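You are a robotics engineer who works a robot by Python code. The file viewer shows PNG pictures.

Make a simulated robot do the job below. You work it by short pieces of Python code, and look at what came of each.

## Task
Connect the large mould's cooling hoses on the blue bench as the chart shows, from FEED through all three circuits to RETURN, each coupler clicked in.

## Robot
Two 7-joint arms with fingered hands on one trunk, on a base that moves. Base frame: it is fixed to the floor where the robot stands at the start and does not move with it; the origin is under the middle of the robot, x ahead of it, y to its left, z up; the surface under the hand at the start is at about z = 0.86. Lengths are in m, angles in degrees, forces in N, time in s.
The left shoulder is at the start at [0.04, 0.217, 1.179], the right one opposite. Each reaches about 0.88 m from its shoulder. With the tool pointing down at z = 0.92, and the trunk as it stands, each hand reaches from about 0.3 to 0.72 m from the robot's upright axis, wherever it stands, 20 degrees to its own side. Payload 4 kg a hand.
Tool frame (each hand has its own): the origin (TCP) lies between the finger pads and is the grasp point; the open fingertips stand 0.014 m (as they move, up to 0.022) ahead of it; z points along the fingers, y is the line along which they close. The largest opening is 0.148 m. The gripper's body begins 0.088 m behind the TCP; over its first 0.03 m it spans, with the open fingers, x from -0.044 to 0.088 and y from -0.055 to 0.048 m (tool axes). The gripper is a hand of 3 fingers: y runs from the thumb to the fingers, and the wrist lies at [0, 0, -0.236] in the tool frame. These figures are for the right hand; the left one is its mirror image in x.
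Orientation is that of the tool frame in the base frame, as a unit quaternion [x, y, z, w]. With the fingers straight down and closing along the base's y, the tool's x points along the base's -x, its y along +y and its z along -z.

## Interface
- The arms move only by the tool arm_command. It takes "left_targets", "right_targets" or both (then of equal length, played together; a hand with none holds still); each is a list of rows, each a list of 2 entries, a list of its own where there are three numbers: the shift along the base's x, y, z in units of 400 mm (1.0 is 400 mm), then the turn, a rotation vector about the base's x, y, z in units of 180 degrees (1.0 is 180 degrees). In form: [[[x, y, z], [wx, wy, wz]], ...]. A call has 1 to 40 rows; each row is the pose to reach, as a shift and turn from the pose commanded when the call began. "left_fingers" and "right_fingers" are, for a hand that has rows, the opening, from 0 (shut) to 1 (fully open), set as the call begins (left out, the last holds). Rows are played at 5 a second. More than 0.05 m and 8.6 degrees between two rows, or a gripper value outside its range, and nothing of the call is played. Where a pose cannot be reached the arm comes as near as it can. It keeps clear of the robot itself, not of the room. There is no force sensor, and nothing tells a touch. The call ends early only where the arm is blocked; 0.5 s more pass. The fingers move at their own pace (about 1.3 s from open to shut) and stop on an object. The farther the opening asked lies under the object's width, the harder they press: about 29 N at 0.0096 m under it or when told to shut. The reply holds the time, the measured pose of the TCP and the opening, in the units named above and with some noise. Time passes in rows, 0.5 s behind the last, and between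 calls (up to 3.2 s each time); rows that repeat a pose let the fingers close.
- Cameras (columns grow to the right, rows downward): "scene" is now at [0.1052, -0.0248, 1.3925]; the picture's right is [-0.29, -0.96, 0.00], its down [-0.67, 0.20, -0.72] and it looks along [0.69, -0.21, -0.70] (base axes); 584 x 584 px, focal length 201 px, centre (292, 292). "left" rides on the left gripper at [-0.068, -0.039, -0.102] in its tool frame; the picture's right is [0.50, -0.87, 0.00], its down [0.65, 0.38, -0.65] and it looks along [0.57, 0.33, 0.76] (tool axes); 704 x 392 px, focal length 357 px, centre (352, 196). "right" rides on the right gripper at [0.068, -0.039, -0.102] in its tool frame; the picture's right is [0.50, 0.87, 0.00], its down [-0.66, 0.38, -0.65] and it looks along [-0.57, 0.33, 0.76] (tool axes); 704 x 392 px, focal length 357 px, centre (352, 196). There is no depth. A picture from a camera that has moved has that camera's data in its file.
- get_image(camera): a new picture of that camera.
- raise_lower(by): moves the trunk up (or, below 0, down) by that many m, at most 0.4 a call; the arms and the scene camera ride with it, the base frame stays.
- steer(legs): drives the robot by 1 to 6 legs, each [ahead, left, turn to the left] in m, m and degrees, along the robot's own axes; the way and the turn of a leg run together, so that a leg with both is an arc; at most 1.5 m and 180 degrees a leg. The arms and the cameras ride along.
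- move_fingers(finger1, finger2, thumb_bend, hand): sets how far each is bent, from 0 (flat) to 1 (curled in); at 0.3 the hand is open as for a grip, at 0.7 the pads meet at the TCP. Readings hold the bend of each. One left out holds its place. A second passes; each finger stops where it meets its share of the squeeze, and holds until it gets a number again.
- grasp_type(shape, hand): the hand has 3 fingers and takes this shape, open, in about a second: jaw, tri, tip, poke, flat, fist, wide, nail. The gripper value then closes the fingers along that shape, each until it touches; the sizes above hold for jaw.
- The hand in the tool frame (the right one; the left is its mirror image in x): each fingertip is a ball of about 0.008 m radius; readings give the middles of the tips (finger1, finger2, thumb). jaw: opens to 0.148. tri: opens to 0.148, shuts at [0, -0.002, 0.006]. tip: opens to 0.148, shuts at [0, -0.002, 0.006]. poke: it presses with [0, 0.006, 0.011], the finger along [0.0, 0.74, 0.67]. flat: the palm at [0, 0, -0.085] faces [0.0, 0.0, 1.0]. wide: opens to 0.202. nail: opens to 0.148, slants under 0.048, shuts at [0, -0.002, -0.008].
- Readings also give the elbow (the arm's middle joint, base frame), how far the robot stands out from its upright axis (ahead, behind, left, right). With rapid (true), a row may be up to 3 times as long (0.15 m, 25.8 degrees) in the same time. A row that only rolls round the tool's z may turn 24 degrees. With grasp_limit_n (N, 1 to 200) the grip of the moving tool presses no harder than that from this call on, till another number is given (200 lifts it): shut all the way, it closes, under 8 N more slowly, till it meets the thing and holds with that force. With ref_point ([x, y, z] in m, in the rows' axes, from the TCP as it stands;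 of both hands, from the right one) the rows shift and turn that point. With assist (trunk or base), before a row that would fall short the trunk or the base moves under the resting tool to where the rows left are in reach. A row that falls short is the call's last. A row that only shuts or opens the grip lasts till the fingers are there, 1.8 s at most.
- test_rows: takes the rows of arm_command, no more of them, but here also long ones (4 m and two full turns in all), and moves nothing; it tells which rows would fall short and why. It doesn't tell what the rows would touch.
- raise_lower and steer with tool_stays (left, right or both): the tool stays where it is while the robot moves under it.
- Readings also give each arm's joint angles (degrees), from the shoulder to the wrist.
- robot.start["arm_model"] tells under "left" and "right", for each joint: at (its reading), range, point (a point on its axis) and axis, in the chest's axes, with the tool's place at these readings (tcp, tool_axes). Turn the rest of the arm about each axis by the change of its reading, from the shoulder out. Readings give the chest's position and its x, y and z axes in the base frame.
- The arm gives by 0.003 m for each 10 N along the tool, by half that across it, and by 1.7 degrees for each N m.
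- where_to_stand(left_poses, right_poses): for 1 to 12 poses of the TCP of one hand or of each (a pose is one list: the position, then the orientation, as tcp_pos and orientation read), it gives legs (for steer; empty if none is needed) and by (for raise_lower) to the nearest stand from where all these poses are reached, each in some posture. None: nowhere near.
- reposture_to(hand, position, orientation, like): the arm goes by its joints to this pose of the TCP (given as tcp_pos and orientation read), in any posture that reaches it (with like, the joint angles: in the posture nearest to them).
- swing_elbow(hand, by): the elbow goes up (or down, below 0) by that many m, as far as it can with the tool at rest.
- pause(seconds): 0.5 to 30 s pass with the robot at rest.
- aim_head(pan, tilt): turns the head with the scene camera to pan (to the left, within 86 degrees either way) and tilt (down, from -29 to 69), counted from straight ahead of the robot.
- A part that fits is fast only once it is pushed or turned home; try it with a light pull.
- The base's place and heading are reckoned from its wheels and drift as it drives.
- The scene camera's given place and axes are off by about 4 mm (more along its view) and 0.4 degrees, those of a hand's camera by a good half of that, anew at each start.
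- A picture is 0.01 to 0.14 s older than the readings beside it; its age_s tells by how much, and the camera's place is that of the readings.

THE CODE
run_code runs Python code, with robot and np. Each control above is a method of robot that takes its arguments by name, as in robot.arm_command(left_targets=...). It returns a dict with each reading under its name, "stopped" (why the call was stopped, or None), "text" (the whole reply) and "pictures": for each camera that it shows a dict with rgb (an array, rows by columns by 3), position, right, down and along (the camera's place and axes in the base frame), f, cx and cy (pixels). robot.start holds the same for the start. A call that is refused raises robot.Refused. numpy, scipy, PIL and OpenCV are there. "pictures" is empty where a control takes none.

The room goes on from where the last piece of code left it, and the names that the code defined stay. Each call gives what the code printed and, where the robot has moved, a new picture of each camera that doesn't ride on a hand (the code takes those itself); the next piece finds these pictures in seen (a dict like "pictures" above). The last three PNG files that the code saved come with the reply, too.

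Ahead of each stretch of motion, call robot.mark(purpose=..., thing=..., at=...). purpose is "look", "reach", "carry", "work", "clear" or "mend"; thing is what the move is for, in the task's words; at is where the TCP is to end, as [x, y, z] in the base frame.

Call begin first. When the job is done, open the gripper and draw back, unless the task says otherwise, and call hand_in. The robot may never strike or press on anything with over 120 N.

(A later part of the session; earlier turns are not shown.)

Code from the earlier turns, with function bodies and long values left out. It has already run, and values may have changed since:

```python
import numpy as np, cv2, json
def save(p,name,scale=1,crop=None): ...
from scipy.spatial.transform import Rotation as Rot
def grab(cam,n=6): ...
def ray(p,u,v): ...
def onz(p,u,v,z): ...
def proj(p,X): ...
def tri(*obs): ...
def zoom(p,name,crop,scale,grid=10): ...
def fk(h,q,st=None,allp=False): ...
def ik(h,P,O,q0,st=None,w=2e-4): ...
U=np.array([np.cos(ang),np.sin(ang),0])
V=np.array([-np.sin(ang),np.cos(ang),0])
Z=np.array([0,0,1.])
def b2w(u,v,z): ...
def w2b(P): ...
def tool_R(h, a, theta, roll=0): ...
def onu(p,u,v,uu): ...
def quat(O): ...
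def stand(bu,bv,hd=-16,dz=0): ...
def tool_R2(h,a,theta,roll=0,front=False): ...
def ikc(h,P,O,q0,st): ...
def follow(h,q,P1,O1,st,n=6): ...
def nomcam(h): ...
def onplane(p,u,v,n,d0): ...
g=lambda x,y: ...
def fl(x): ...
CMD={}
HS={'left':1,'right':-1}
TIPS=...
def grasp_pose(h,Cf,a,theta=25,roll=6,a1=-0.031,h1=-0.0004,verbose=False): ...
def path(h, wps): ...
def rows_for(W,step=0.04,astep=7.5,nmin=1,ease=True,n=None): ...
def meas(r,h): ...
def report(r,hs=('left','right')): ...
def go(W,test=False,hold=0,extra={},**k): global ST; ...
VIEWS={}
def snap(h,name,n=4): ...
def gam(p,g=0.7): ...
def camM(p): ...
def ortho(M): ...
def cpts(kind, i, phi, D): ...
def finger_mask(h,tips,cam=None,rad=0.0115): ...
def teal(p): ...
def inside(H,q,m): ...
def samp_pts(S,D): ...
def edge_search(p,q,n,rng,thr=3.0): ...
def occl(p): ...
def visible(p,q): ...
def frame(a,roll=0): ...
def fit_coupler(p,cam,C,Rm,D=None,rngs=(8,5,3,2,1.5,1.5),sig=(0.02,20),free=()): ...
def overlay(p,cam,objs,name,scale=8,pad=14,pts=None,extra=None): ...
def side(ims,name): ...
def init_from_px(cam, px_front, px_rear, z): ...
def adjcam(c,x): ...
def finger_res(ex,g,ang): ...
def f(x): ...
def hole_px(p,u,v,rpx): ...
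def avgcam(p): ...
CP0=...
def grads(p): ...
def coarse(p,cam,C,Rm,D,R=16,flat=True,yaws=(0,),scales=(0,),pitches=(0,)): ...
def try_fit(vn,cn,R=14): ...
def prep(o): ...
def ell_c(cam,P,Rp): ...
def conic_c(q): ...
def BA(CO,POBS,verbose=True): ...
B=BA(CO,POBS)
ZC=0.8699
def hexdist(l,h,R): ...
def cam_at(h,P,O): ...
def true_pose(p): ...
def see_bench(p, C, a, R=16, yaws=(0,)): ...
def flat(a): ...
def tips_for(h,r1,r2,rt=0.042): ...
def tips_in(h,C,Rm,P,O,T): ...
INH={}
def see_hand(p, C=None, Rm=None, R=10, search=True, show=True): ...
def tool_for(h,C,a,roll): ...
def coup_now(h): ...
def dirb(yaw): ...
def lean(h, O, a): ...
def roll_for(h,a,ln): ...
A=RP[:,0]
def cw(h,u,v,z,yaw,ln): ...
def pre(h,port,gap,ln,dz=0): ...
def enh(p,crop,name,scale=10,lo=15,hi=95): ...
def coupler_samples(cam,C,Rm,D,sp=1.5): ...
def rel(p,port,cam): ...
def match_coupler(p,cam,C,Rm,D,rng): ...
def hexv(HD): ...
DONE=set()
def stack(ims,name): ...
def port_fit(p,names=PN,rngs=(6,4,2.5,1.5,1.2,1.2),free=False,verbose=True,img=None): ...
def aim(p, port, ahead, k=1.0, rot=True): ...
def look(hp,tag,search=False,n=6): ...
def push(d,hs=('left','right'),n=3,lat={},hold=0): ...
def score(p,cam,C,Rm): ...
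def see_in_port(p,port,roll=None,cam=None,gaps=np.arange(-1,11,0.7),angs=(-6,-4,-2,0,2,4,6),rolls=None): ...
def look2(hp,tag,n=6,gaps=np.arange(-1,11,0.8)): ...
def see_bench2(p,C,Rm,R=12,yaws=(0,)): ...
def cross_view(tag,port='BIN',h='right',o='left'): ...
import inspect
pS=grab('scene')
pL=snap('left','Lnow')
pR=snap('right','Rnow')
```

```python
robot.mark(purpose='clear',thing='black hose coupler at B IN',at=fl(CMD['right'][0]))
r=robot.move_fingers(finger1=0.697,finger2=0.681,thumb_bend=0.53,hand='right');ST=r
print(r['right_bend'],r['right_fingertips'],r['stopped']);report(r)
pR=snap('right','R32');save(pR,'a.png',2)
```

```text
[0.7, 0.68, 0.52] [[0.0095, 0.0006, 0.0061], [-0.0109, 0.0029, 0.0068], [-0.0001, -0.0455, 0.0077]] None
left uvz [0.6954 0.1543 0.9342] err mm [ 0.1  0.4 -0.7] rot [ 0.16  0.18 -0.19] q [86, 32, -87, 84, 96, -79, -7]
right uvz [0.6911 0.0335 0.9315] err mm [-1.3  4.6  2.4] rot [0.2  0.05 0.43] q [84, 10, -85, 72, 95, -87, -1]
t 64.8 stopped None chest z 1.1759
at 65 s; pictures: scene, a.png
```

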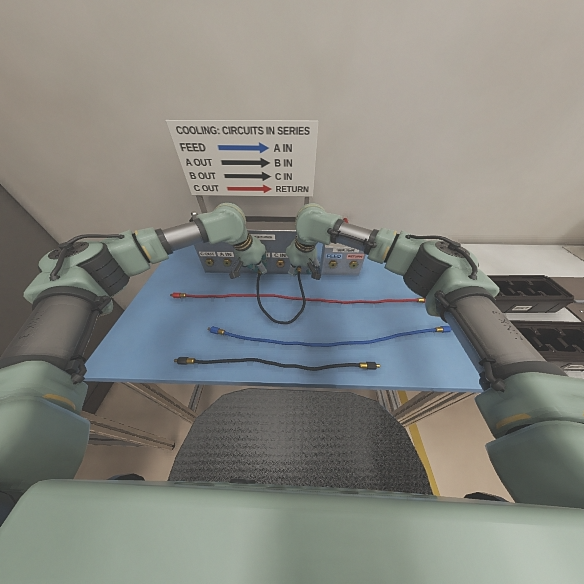

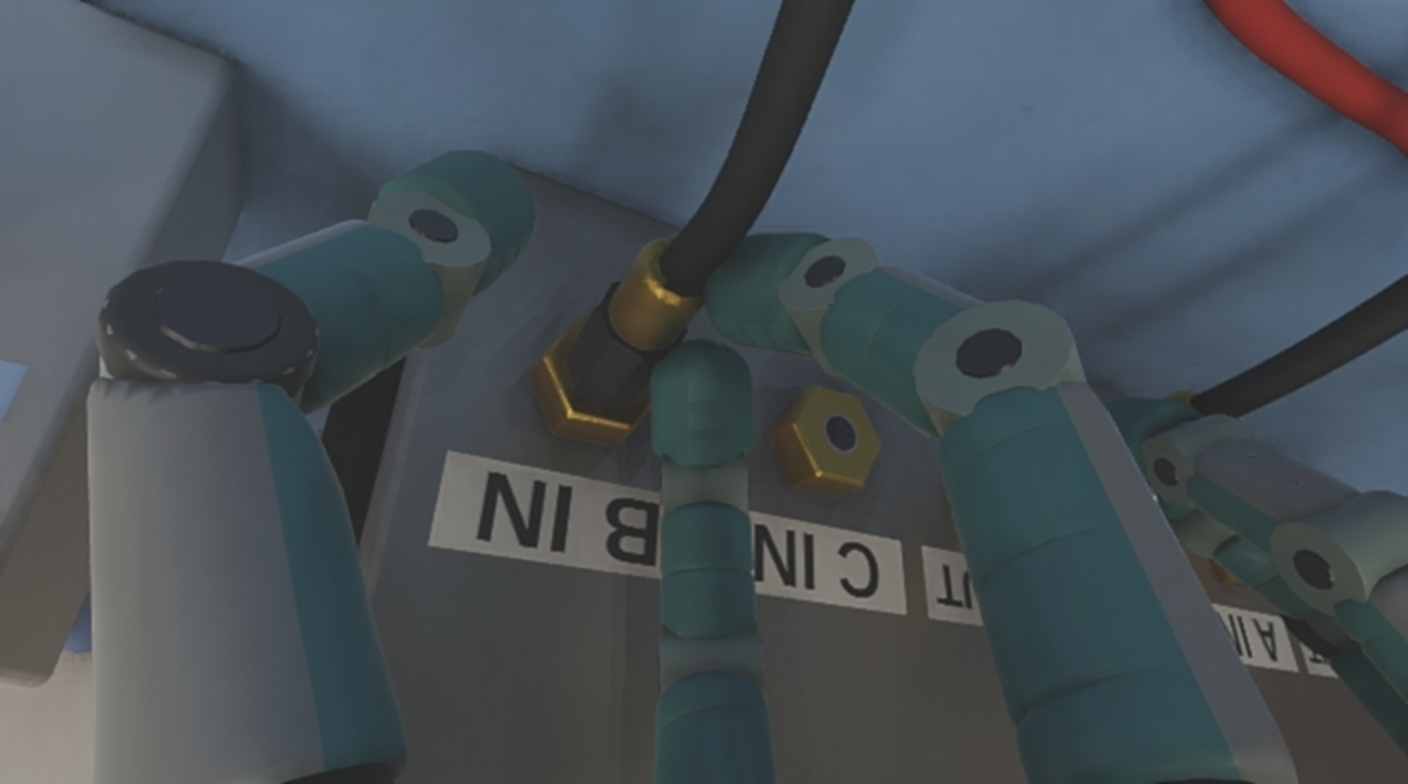

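```python
DONE.add('BIN')
r=robot.get_image(camera='right');print(r.get('right_fingertips'),r.get('right_bend'),r.get('right_tcp_pos'))
print(type(B), list(B.keys()) if isinstance(B,dict) else None)
try:
    for k,v in B['cs'].items(): print(k,v)
except Exception as e: print(e, B['cs'])
pS=grab('scene',8)
zoom(pS,'a.png',(160,315,260,375),10);zoom(pS,'b.png',(345,315,465,380),10)
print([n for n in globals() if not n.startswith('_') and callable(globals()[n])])
```

```text
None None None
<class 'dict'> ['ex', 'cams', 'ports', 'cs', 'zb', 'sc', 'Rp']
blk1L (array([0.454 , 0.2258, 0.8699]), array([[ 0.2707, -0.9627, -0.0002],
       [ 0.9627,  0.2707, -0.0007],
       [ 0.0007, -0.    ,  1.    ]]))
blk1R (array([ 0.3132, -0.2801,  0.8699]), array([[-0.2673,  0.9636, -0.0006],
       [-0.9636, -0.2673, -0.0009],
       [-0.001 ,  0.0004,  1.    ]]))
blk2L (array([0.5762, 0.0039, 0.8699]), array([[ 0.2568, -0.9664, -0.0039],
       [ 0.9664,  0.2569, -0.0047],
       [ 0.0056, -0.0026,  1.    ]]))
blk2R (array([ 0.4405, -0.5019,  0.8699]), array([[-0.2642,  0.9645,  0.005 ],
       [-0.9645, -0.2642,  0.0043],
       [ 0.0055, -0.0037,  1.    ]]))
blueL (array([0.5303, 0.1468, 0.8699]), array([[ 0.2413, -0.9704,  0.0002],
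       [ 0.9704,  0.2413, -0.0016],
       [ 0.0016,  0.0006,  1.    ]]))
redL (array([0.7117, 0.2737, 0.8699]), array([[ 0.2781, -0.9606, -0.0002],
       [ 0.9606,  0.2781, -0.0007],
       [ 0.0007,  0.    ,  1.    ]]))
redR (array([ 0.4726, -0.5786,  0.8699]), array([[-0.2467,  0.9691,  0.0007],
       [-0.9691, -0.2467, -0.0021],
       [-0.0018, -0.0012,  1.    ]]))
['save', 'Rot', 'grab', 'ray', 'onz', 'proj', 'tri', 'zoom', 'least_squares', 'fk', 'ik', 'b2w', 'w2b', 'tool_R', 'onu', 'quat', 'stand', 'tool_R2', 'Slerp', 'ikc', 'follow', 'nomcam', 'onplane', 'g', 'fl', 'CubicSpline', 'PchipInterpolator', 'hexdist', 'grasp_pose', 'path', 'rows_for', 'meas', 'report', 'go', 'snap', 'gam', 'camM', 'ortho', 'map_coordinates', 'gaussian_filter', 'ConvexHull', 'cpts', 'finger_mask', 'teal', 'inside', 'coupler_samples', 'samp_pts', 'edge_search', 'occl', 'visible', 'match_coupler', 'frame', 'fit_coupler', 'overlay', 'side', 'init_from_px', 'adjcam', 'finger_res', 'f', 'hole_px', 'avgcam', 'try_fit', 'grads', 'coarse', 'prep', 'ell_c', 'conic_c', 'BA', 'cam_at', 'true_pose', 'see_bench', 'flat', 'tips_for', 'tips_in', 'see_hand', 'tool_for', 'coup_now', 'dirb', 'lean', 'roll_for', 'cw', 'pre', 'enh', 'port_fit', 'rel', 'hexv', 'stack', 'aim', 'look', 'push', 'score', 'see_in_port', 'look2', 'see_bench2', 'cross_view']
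at 65 s; pictures: a.png, b.png
```

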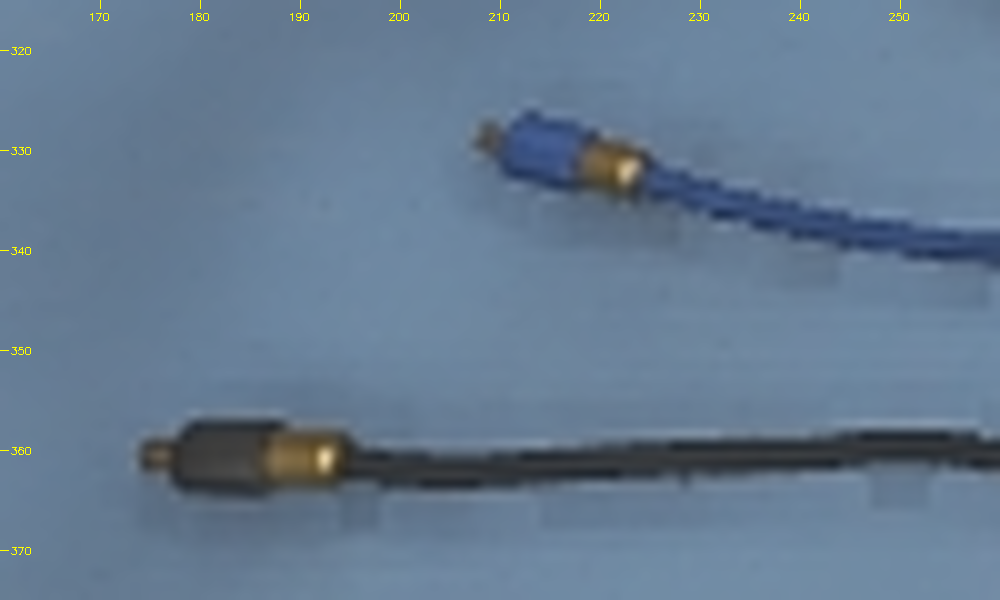

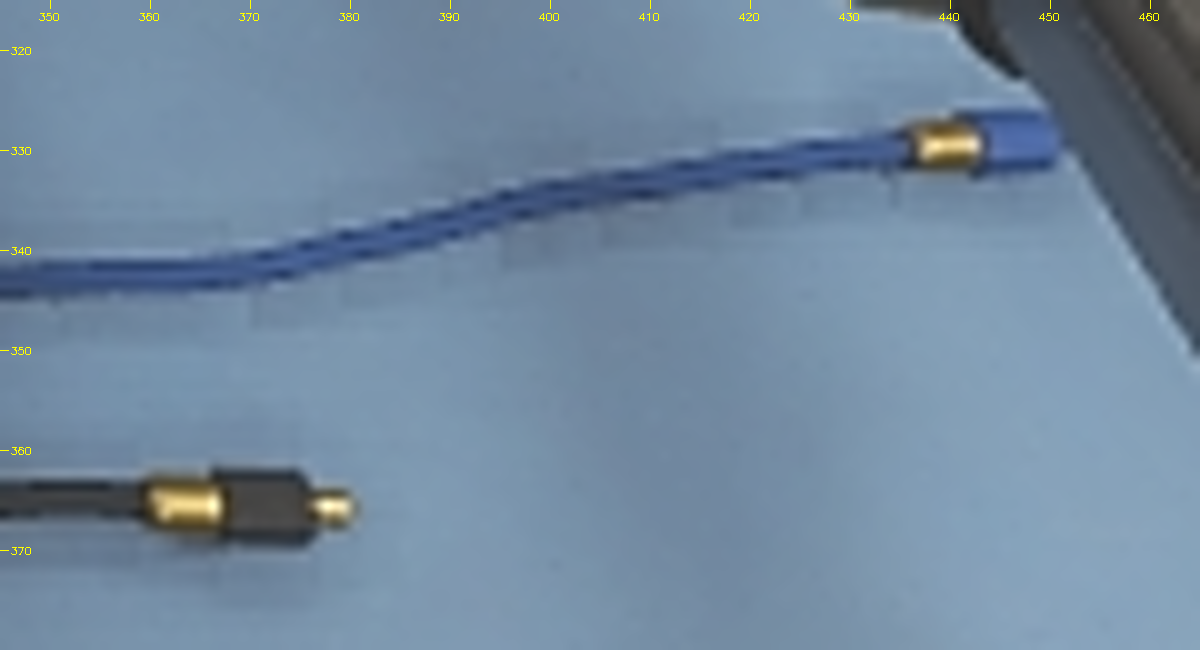

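```python
h='left'
for ln in (-6,-3,0,3):
    P,O=cw('left',0.700,0.195,ZC+0.0005,2,ln)
    T=P+np.array(ST['left_fingertips'])@O.T
    print(ln,w2b(P),w2b(O[:,2]).round(2),'tip clear mm',((T[:,2]-0.008-0.8608)*1e3).round(1),'coupler roll',roll_for('left',dirb(2),ln).round(1))
Cr,Rr=B['cs']['blk1R'];Pg,Og=grasp_pose('right',Cr,flat(Rr[:,0]),theta=21,roll=0,a1=-0.0375,h1=-0.0015,verbose=True)
P0,O0=CMD['right']
WR=[(P0+V*0.006+Z*0.012-U*0.003,O0),(P0+V*0.002+Z*0.045-U*0.025,O0),
    (b2w(0.50,-0.09,0.985),(Rot.from_matrix(Og@O0.T)**0.6).as_matrix()@O0),(Pg+Z*0.03+Og[:,1]*0.004,Og)]
Pl,Ol=CMD['left']
WL=[(Pl-A*0.014,Ol),cw('left',0.700,0.175,0.90,1,5),cw('left',0.700,0.195,ZC+0.0005,2,-3)]
print([w2b(w[0]) for w in WL])
go({'right':WR,'left':WL},test=True)
```

```text
-6 [0.6795 0.1838 0.8835] [ 0.33  0.11 -0.94] tip clear mm [4.2 9.8 5. ] coupler roll 5.0
-3 [0.6794 0.1845 0.884 ] [ 0.33  0.06 -0.94] tip clear mm [ 4.9 10.5  4.3] coupler roll 2.0
0 [0.6794 0.1852 0.8845] [ 0.33  0.01 -0.94] tip clear mm [ 5.5 11.2  3.6] coupler roll -1.0
3 [0.6794 0.186  0.8849] [ 0.33 -0.04 -0.94] tip clear mm [ 6.2 11.9  2.8] coupler roll -4.0
right psi -0.8 tips a,l,h mm [[-37.5, -15.3, -1.5], [-21.4, -17.0, 4.7], [-30.1, 27.9, 1.4]] thumb shut [-30.2  18.    1.3]
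[array([0.6813, 0.1538, 0.9349]), array([0.6792, 0.1668, 0.9148]), array([0.6794, 0.1845, 0.884 ])]
22 rows: every row is in reach
left fingertips at the last pose, as now bent (base frame): [[0.696, -0.01, 0.874], [0.71, -0.016, 0.88], [0.712, 0.012, 0.873]]
right fingertips at the last pose, as now bent (base frame): [[0.339, -0.246, 0.898], [0.336, -0.265, 0.904], [0.291, -0.243, 0.899]]
at 65 s; pictures: scene
```

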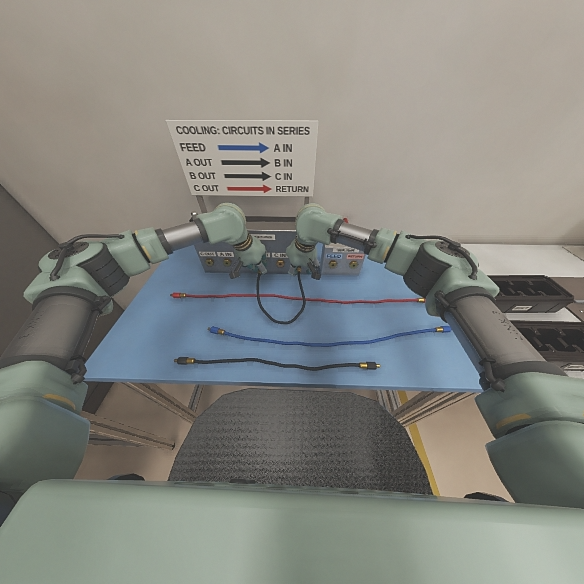

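```python
robot.mark(purpose='mend',thing='black hose coupler for A OUT (grip anew); right hand on to the second black hose',at=fl(WL[-1][0]))
go({'right':WR,'left':WL})
print(ST['right_bend'],ST['right_fingertips'],ST['left_bend'],ST['left_fingertips'])
pL=snap('left','L33');pR=snap('right','R33')
i1=see_hand(pL,search=False)
side([pL['rgb'].astype(np.uint8),pR['rgb'].astype(np.uint8)],'b.png');side([i1],'a.png')
```

```text
22 rows
right uvz [ 0.3916 -0.1486  0.9065] err mm [-1.4  1.4 -0.1] rot [ 0.    0.02 -0.11] q [109, 20, -125, 129, 120, -93, 129]
left uvz [0.678  0.1834 0.8844] err mm [-1.4 -1.1  0.4] rot [-0.03 -0.16 -0.01] q [85, 28, -96, 83, 94, -89, 2]
t 70.0 stopped None chest z 1.1785
[0.69, 0.68, 0.53] [[0.008, 0.0053, 0.0064], [-0.0096, 0.0049, 0.0066], [0.0, -0.0399, 0.0063]] [0.68, 0.7, 0.68] [[-0.011, 0.0032, 0.0071], [0.0052, 0.0049, 0.0067], [-0.0001, -0.0233, 0.0122]]
left in hand [15.2  -8.41 20.15] axis [0.9313 0.0538 0.3602] | world yaw 3.1 pitch -1.5 roll 3.6 n 130 rms 0.29
    tips [[-28.5, -13.0, 3.2], [-13.4, -13.7, 9.5], [-17.9, 14.0, 1.4]] [0.68, 0.7, 0.68]
at 70 s; pictures: scene, b.png, a.png
```

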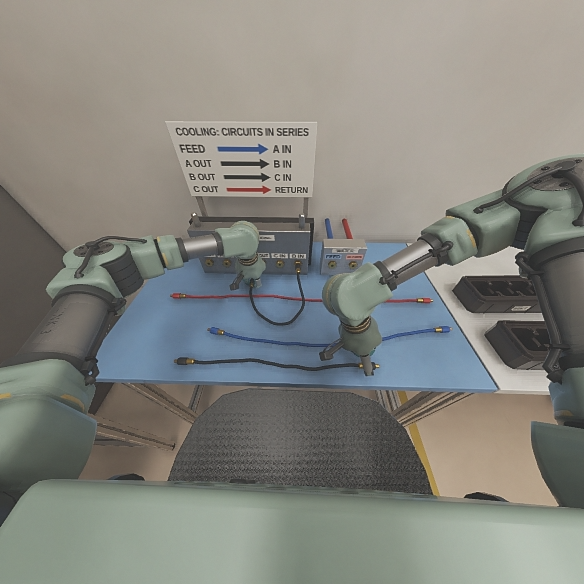

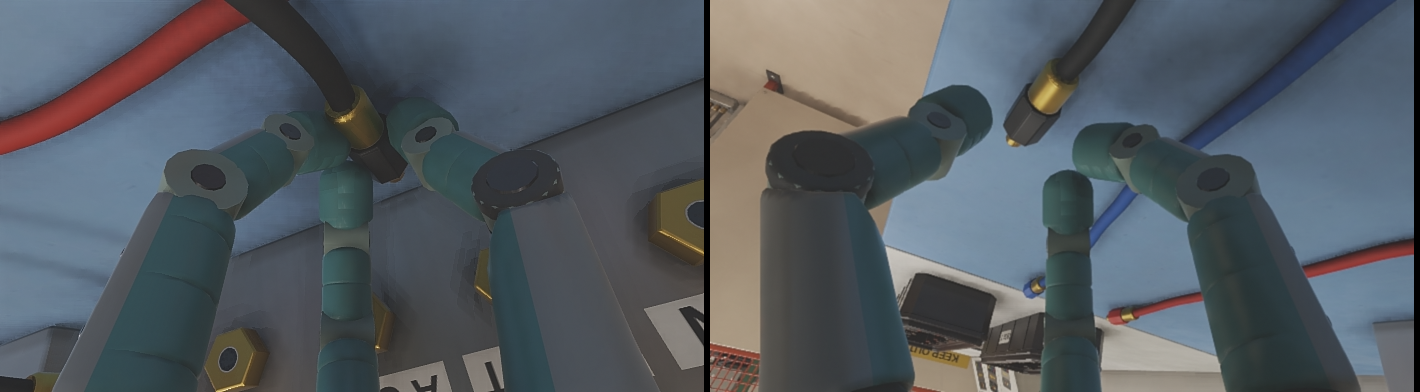

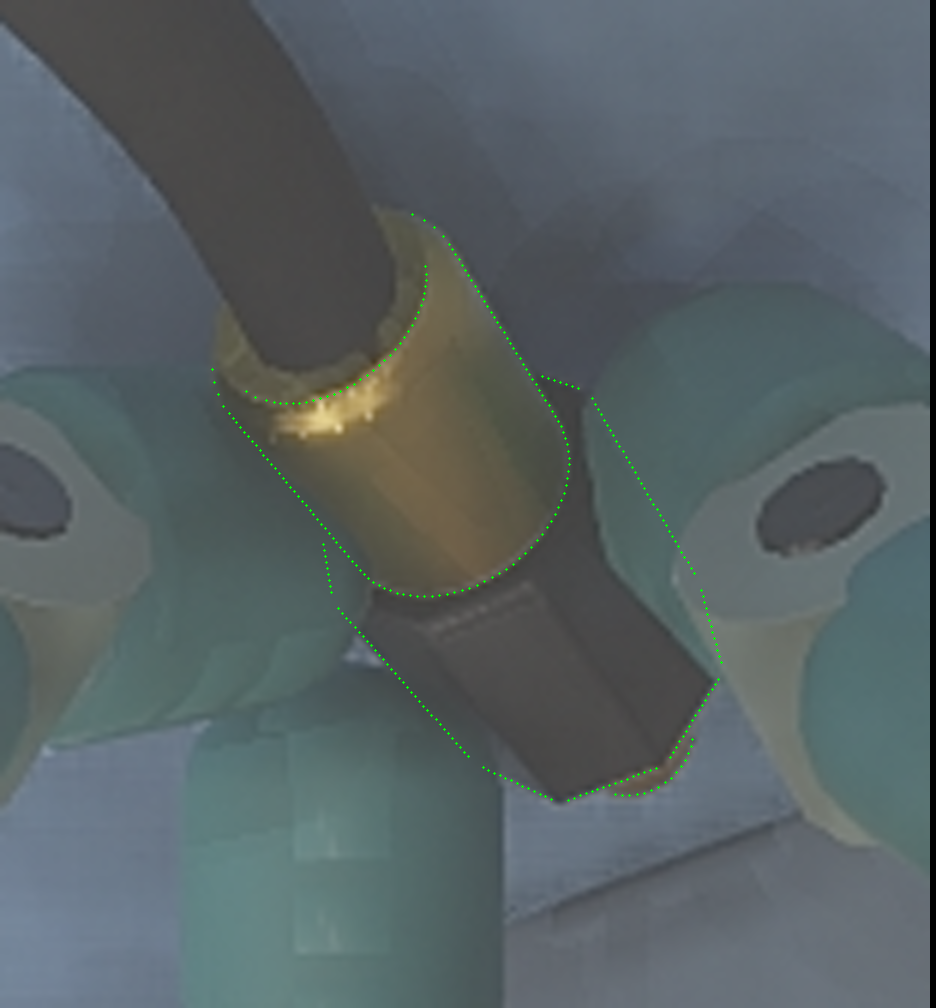

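```python
robot.mark(purpose='mend',thing='black hose coupler for A OUT (grip anew)',at=fl(CMD['left'][0]))
r=robot.move_fingers(finger1=0.697,finger2=0.681,thumb_bend=0.53,hand='left');ST=r
print(r['left_bend'],r['left_fingertips'],r['stopped']);report(r,['left'])
```

```text
[0.69, 0.68, 0.52] [[-0.0089, 0.0051, 0.0064], [0.0096, 0.0063, 0.0043], [-0.0001, -0.0403, 0.006]] None
left uvz [0.6782 0.1831 0.8839] err mm [-1.3 -1.4 -0.1] rot [-0.03 -0.16 -0.01] q [85, 28, -96, 83, 94, -88, 2]
t 71.3 stopped None chest z 1.1785
at 71 s; pictures: scene
```

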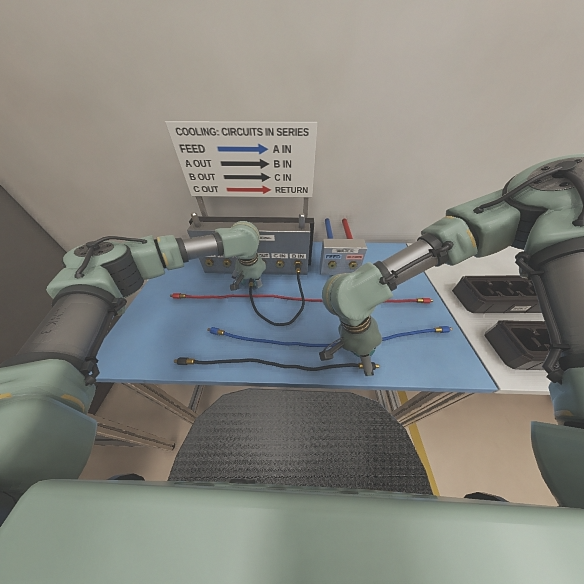

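```python
pL=snap('left','L34');save(pL,'b.png',2)
C0,R0=coup_now('left')
Cl,Rl,im=see_bench2(pL,C0+V*0.006,R0,R=40,yaws=(-20,-15,-10,-5,0,5,10,15,20));side([im],'a.png')
```

```text
left coupler [0.6992 0.2004 0.8714] axis [ 0.9899  0.1154 -0.0818] n 190 rms 0.34 track mm [-0.8 -0.7 -0.4] tips [[-27.9, -18.3, 1.2], [-11.9, -19.8, 10.7], [-19.7, 26.9, 6.4]]
at 72 s; pictures: b.png, a.png
```

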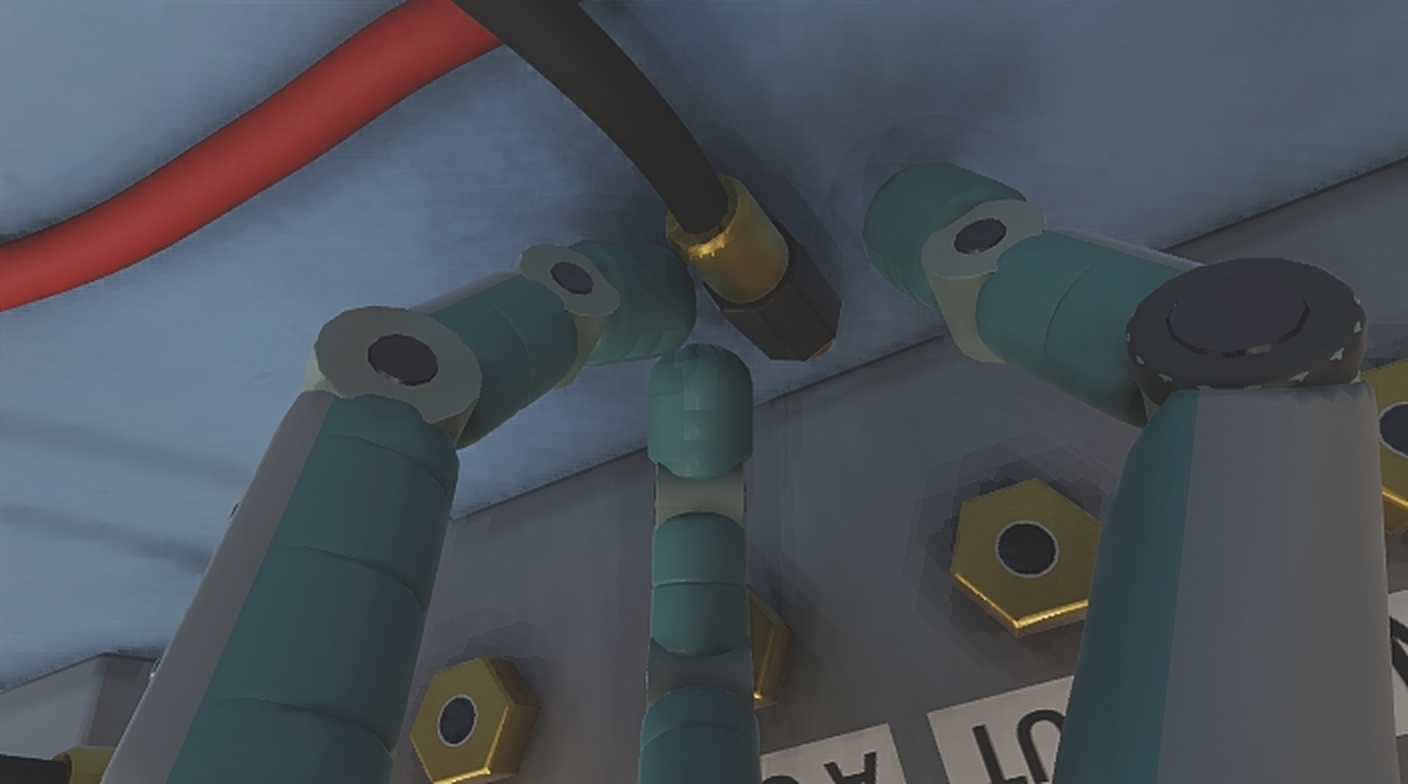

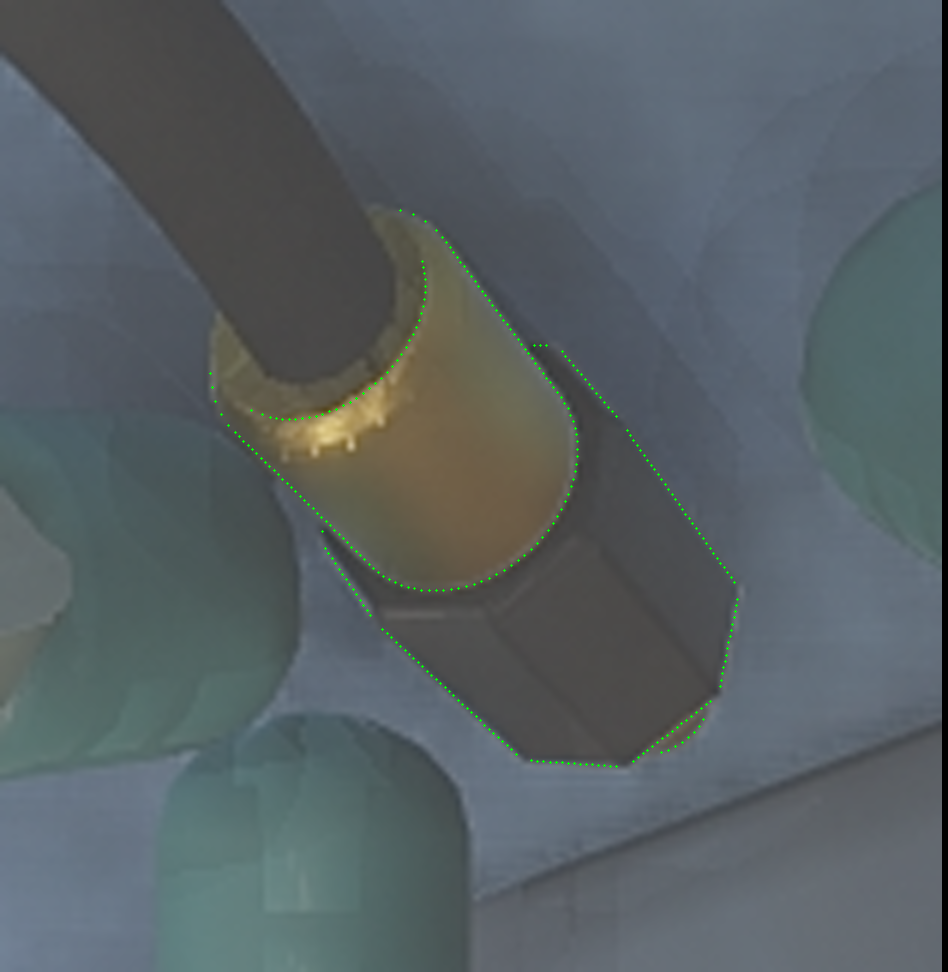

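```python
print('roll',np.degrees(np.arcsin(Rl[2,1])))
Pg_l,Og_l=grasp_pose('left',Cl,Rl[:,0],theta=20,roll=0,a1=-0.0375,h1=-0.0015,verbose=True)
Pg_l=Pg_l+Og_l[:,1]*0.0007
print(w2b(Pg_l),w2b(Og_l[:,2]),'tips z clear',((Pg_l+TIPS['left']@Og_l.T)[:,2]-0.8688)*1e3, 'move',w2b(Pg_l-CMD['left'][0])*1e3)
robot.mark(purpose='mend',thing='black hose coupler for A OUT (grip anew)',at=fl(Pg_l))
go({'left':[(Pg_l,Og_l)]},nmin=3)
pL=snap('left','L35');save(pL,'b.png',2)
Cl,Rl,im=see_bench2(pL,Cl,Rl,R=12,yaws=(-5,0,5));side([im],'a.png')
```

```text
roll -14.985369213037394
left psi 0.9 tips a,l,h mm [[-37.5, -15.3, -1.5], [-21.2, -17.0, 4.4], [-29.9, 27.9, 1.3]] thumb shut [-30.1  18.    1.2]
[0.6688 0.1849 0.8807] [ 0.2622  0.0306 -0.9645] tips z clear [4.1788 8.744  6.303 ] move [-10.6165   0.4291  -3.2707]
3 rows
left uvz [0.6684 0.1835 0.8807] err mm [-0.4 -1.5 -0. ] rot [-0.13  0.07 -0.18] q [85, 28, -95, 81, 99, -89, -2]
t 72.9 stopped None chest z 1.1785
left coupler [0.699  0.2019 0.8704] axis [ 0.9901  0.1174 -0.077 ] n 183 rms 0.26 track mm [-0.2 -1.1 -0.4] tips [[-39.0, -18.2, -1.2], [-22.3, -19.8, 7.0], [-29.9, 27.0, 2.3]]
at 73 s; pictures: scene, b.png, a.png
```

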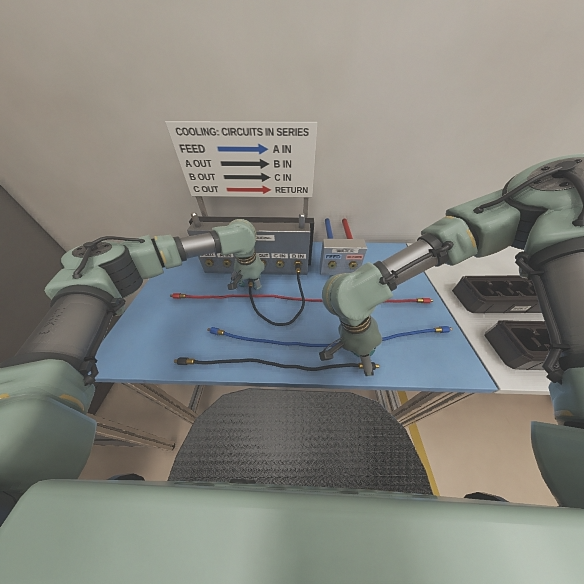

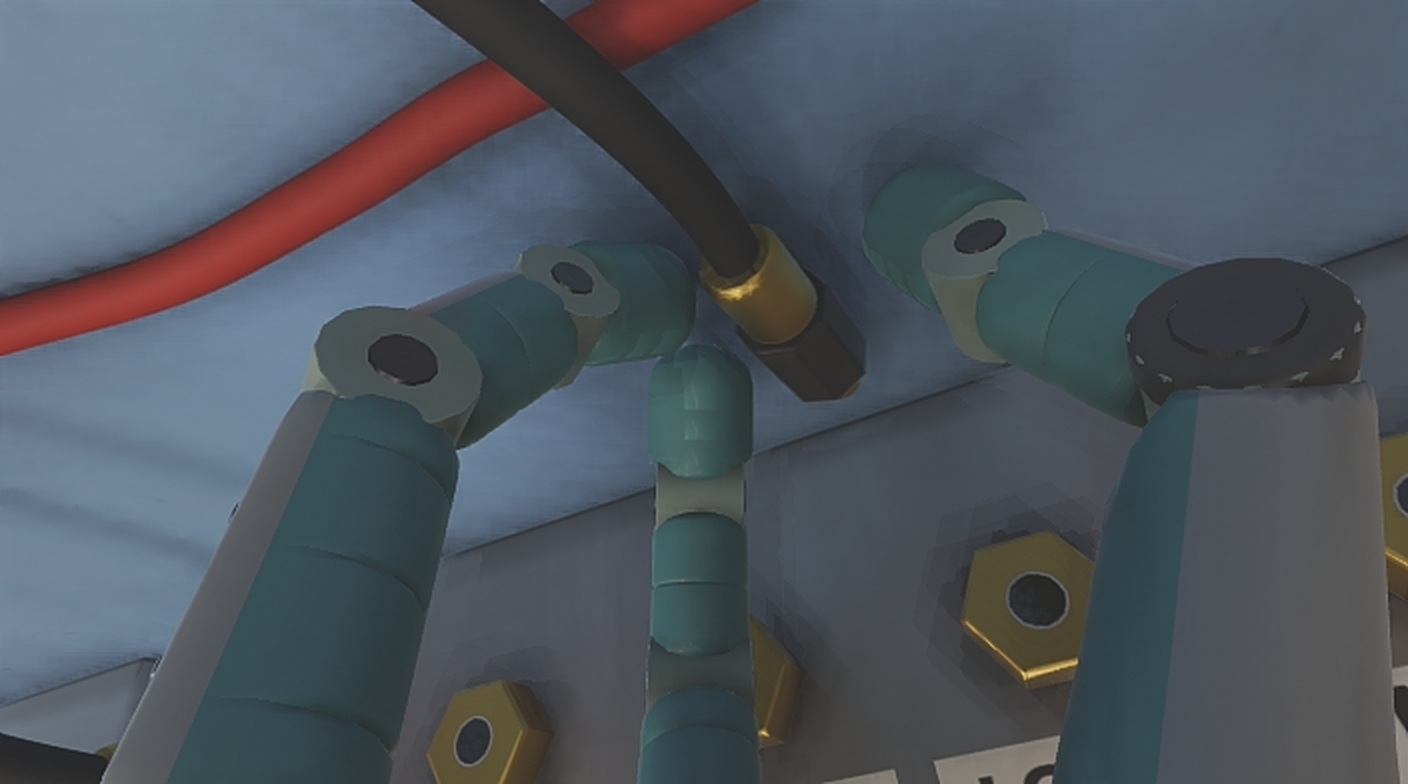

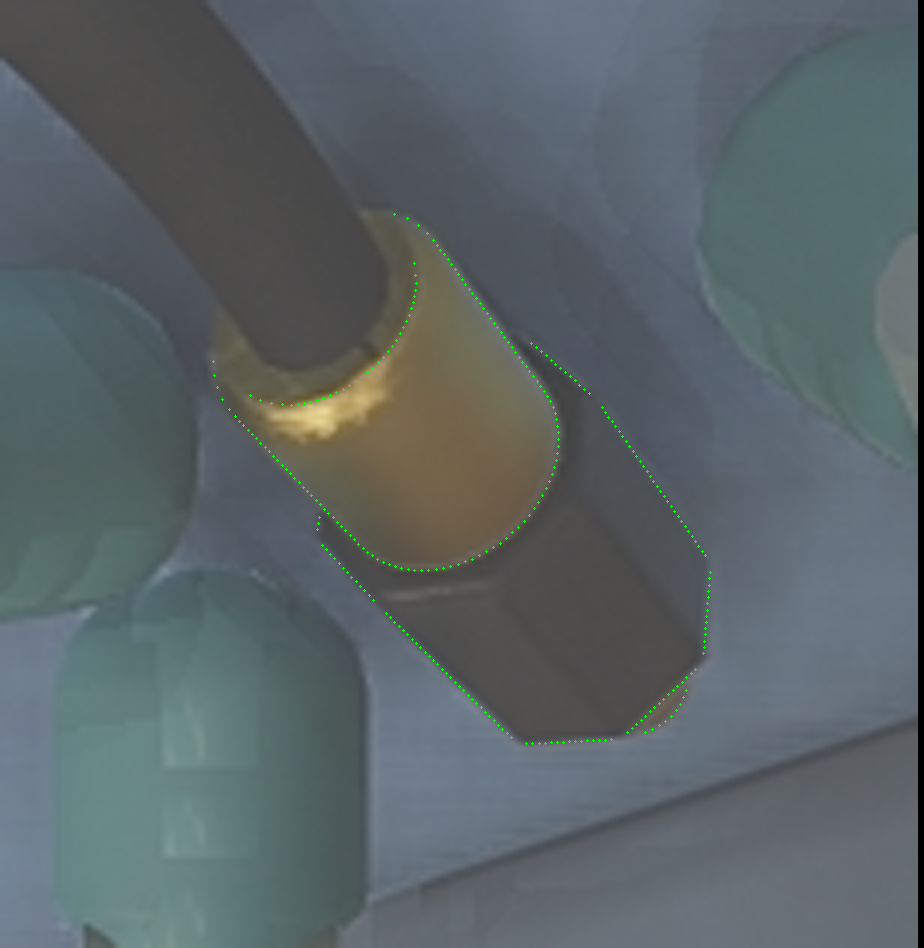

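```python
robot.mark(purpose='mend',thing='black hose coupler for A OUT (grip anew)',at=fl(CMD['left'][0]))
r=robot.move_fingers(thumb_bend=0.74,hand='left');ST=r
print(r['left_bend'],r['left_fingertips'],r['stopped']);report(r,['left'])
INH['left']=(INH['left'][0]+np.array([0,0.007,0.001]),INH['left'][1])
pL=snap('left','L36');save(pL,'b.png',2);side([see_hand(pL,R=16)],'a.png')
```

```text
[0.67, 0.66, 0.69] [[-0.0086, 0.0096, 0.0092], [0.011, 0.0091, 0.0066], [-0.0002, -0.0151, 0.0083]] None
left uvz [0.6681 0.1832 0.8805] err mm [-0.8 -1.7 -0.2] rot [-0.24  0.05 -0.19] q [85, 28, -95, 82, 99, -89, -1]
t 74.6 stopped None chest z 1.1785
left in hand [28.77 -3.31 18.41] axis [ 0.9487 -0.01    0.3161] | world yaw 6.2 pitch -3.2 roll -21.6 n 94 rms 0.17
    tips [[-38.5, -10.5, -7.5], [-20.7, -13.4, 0.7], [-30.6, 11.1, 4.9]] [0.67, 0.66, 0.69]
at 75 s; pictures: scene, b.png, a.png
```

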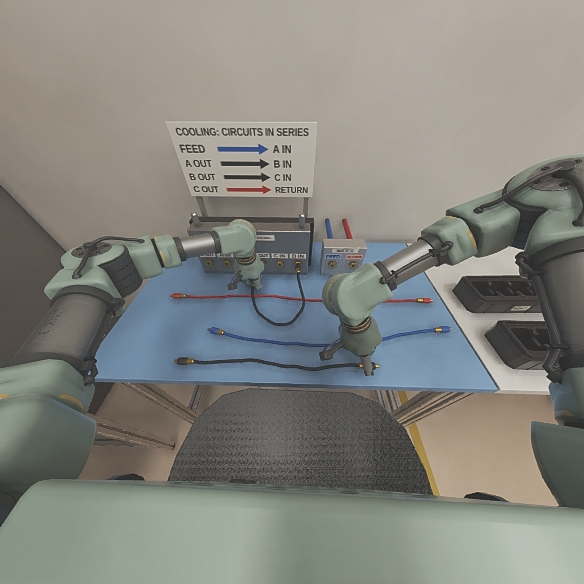

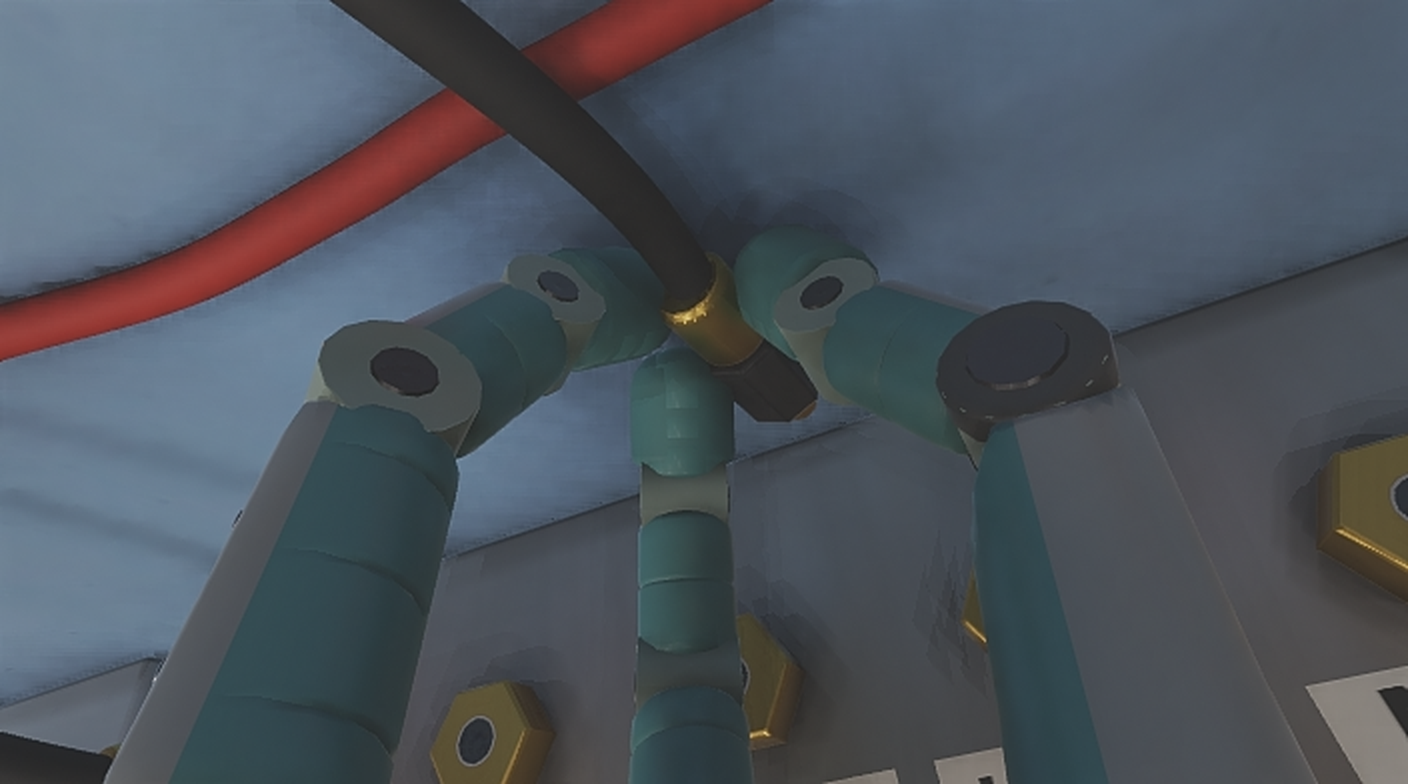

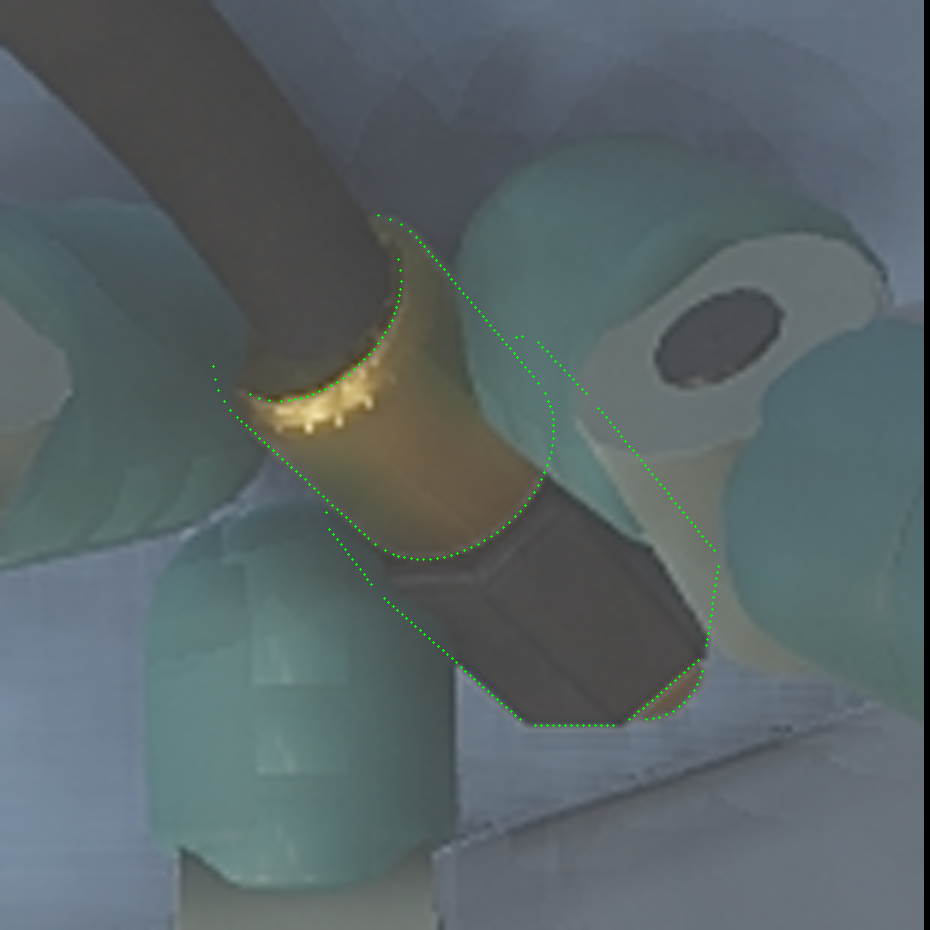

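```python
WL=[cw('left',0.698,0.190,0.895,4,1),pre('left','AOUT',0.010,4)]
robot.mark(purpose='carry',thing='black hose coupler to A OUT',at=fl(WL[-1][0]))
go({'left':WL},nmin=5)
ps=look({'left':'AOUT'},'37')
```

```text
5 rows
left uvz [0.6734 0.1543 0.9289] err mm [-0.6 -1.   0.2] rot [ 0.07  0.   -0.17] q [88, 29, -91, 85, 101, -89, -5]
t 76.3 stopped None chest z 1.1785
left in hand [29.08 -4.89 19.24] axis [ 0.944  -0.0153  0.3297] | world yaw 0.3 pitch -0.9 roll 10.4 n 95 rms 0.29
    tips [[-39.1, -12.7, 2.4], [-22.6, -11.9, 8.3], [-30.6, 12.4, -2.5]] [0.68, 0.67, 0.68]
left cam shift [ 1.2   0.45  0.26  0.01  0.03  0.17  0.06 -0.03 -0.    0.01] {'BOUT': (34, 82, 0.18), 'AOUT': (29, 58, 0.18), 'CIN': (48, 50, 0.15)}
left AOUT nose tip (ahead,left,up) mm [-8.59  1.01 -1.  ] yaw 0.1 pitch -0.8 | tcp-cmd [ 0.8 -0.5 -0.1]
at 76 s; pictures: scene, a.png, b.png
```

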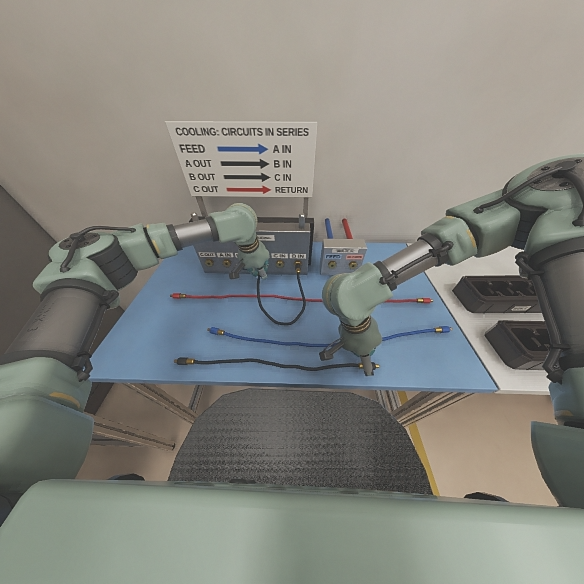

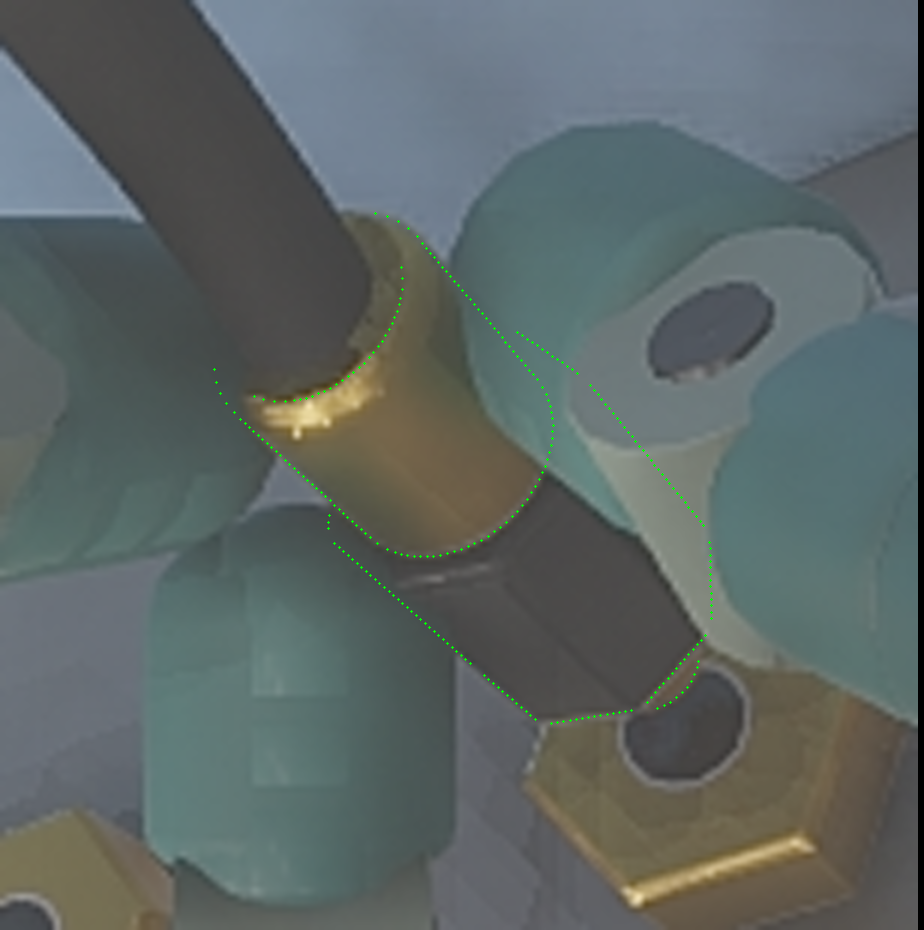

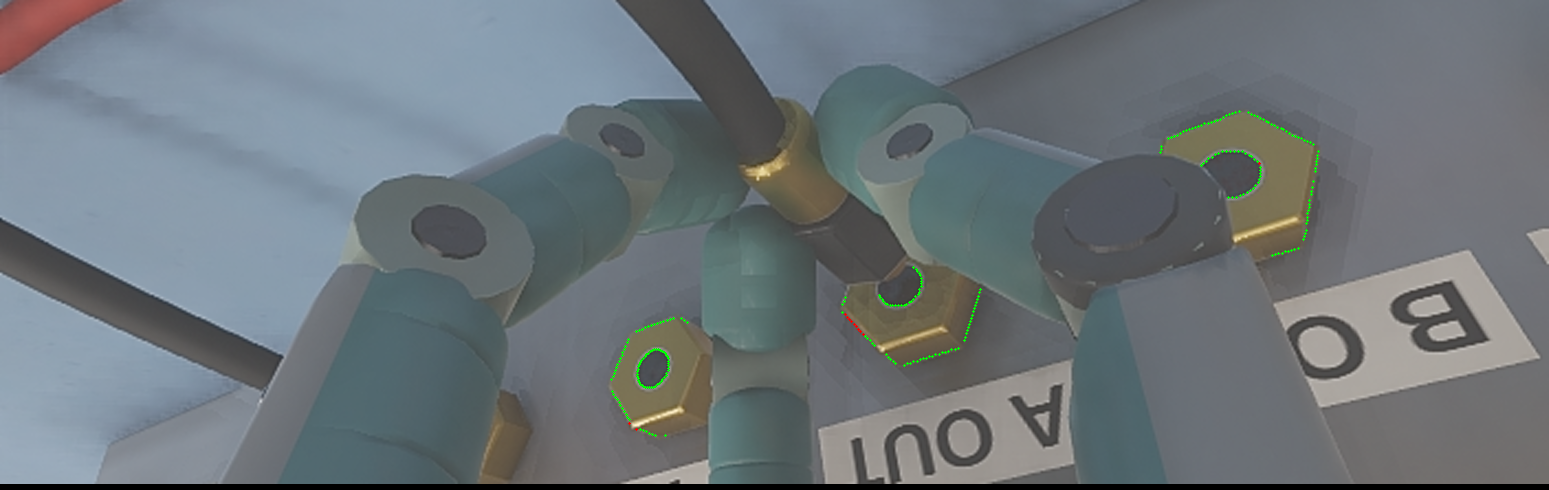

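```python
def enter(hp,ahead=0.009,dz=-0.0005,n=4):
    W={}
    for h,port in hp.items():
        P,O=aim(ps[h],port,ahead);P=P+Z*(dz[h] if isinstance(dz,dict) else dz);W[h]=[(P-A*(ahead+0.003),O),(P,O)]
    return W
W=enter({'left':'AOUT'})
robot.mark(purpose='work',thing='black hose coupler into A OUT',at=fl(W['left'][-1][0]))
go(W,nmin=4,ease=False)
ps=look2({'left':'AOUT'},'38')
```

```text
left AOUT nose tip (ahead,left,up) mm [-8.59  1.01 -1.  ] yaw 0.1 pitch -0.8 | tcp-cmd [ 0.8 -0.5 -0.1]
4 rows
left uvz [0.689  0.1544 0.9298] err mm [-2.4 -0.   1.3] rot [ 0.14  0.23 -0.05] q [88, 27, -91, 80, 100, -88, -8]
t 77.5 stopped None chest z 1.1794
left AOUT sleeve front (ahead,left,up) mm [-5.57  0.14 -0.09] yaw -0.6 pitch 1.0 roll 12.7 score 3.32 rms 0.24 87
    tcp-cmd [-2.8 -0.   0.3] in hand [29.3 -4.7 19.1] tips [[-39.2, -12.6, 3.6], [-21.9, -10.6, 10.3], [-30.9, 12.3, -2.5]]
chest [0.0431 0.0234 1.1794] [0.0041, -0.0009, 1.0]
at 78 s; pictures: scene, a.png
```

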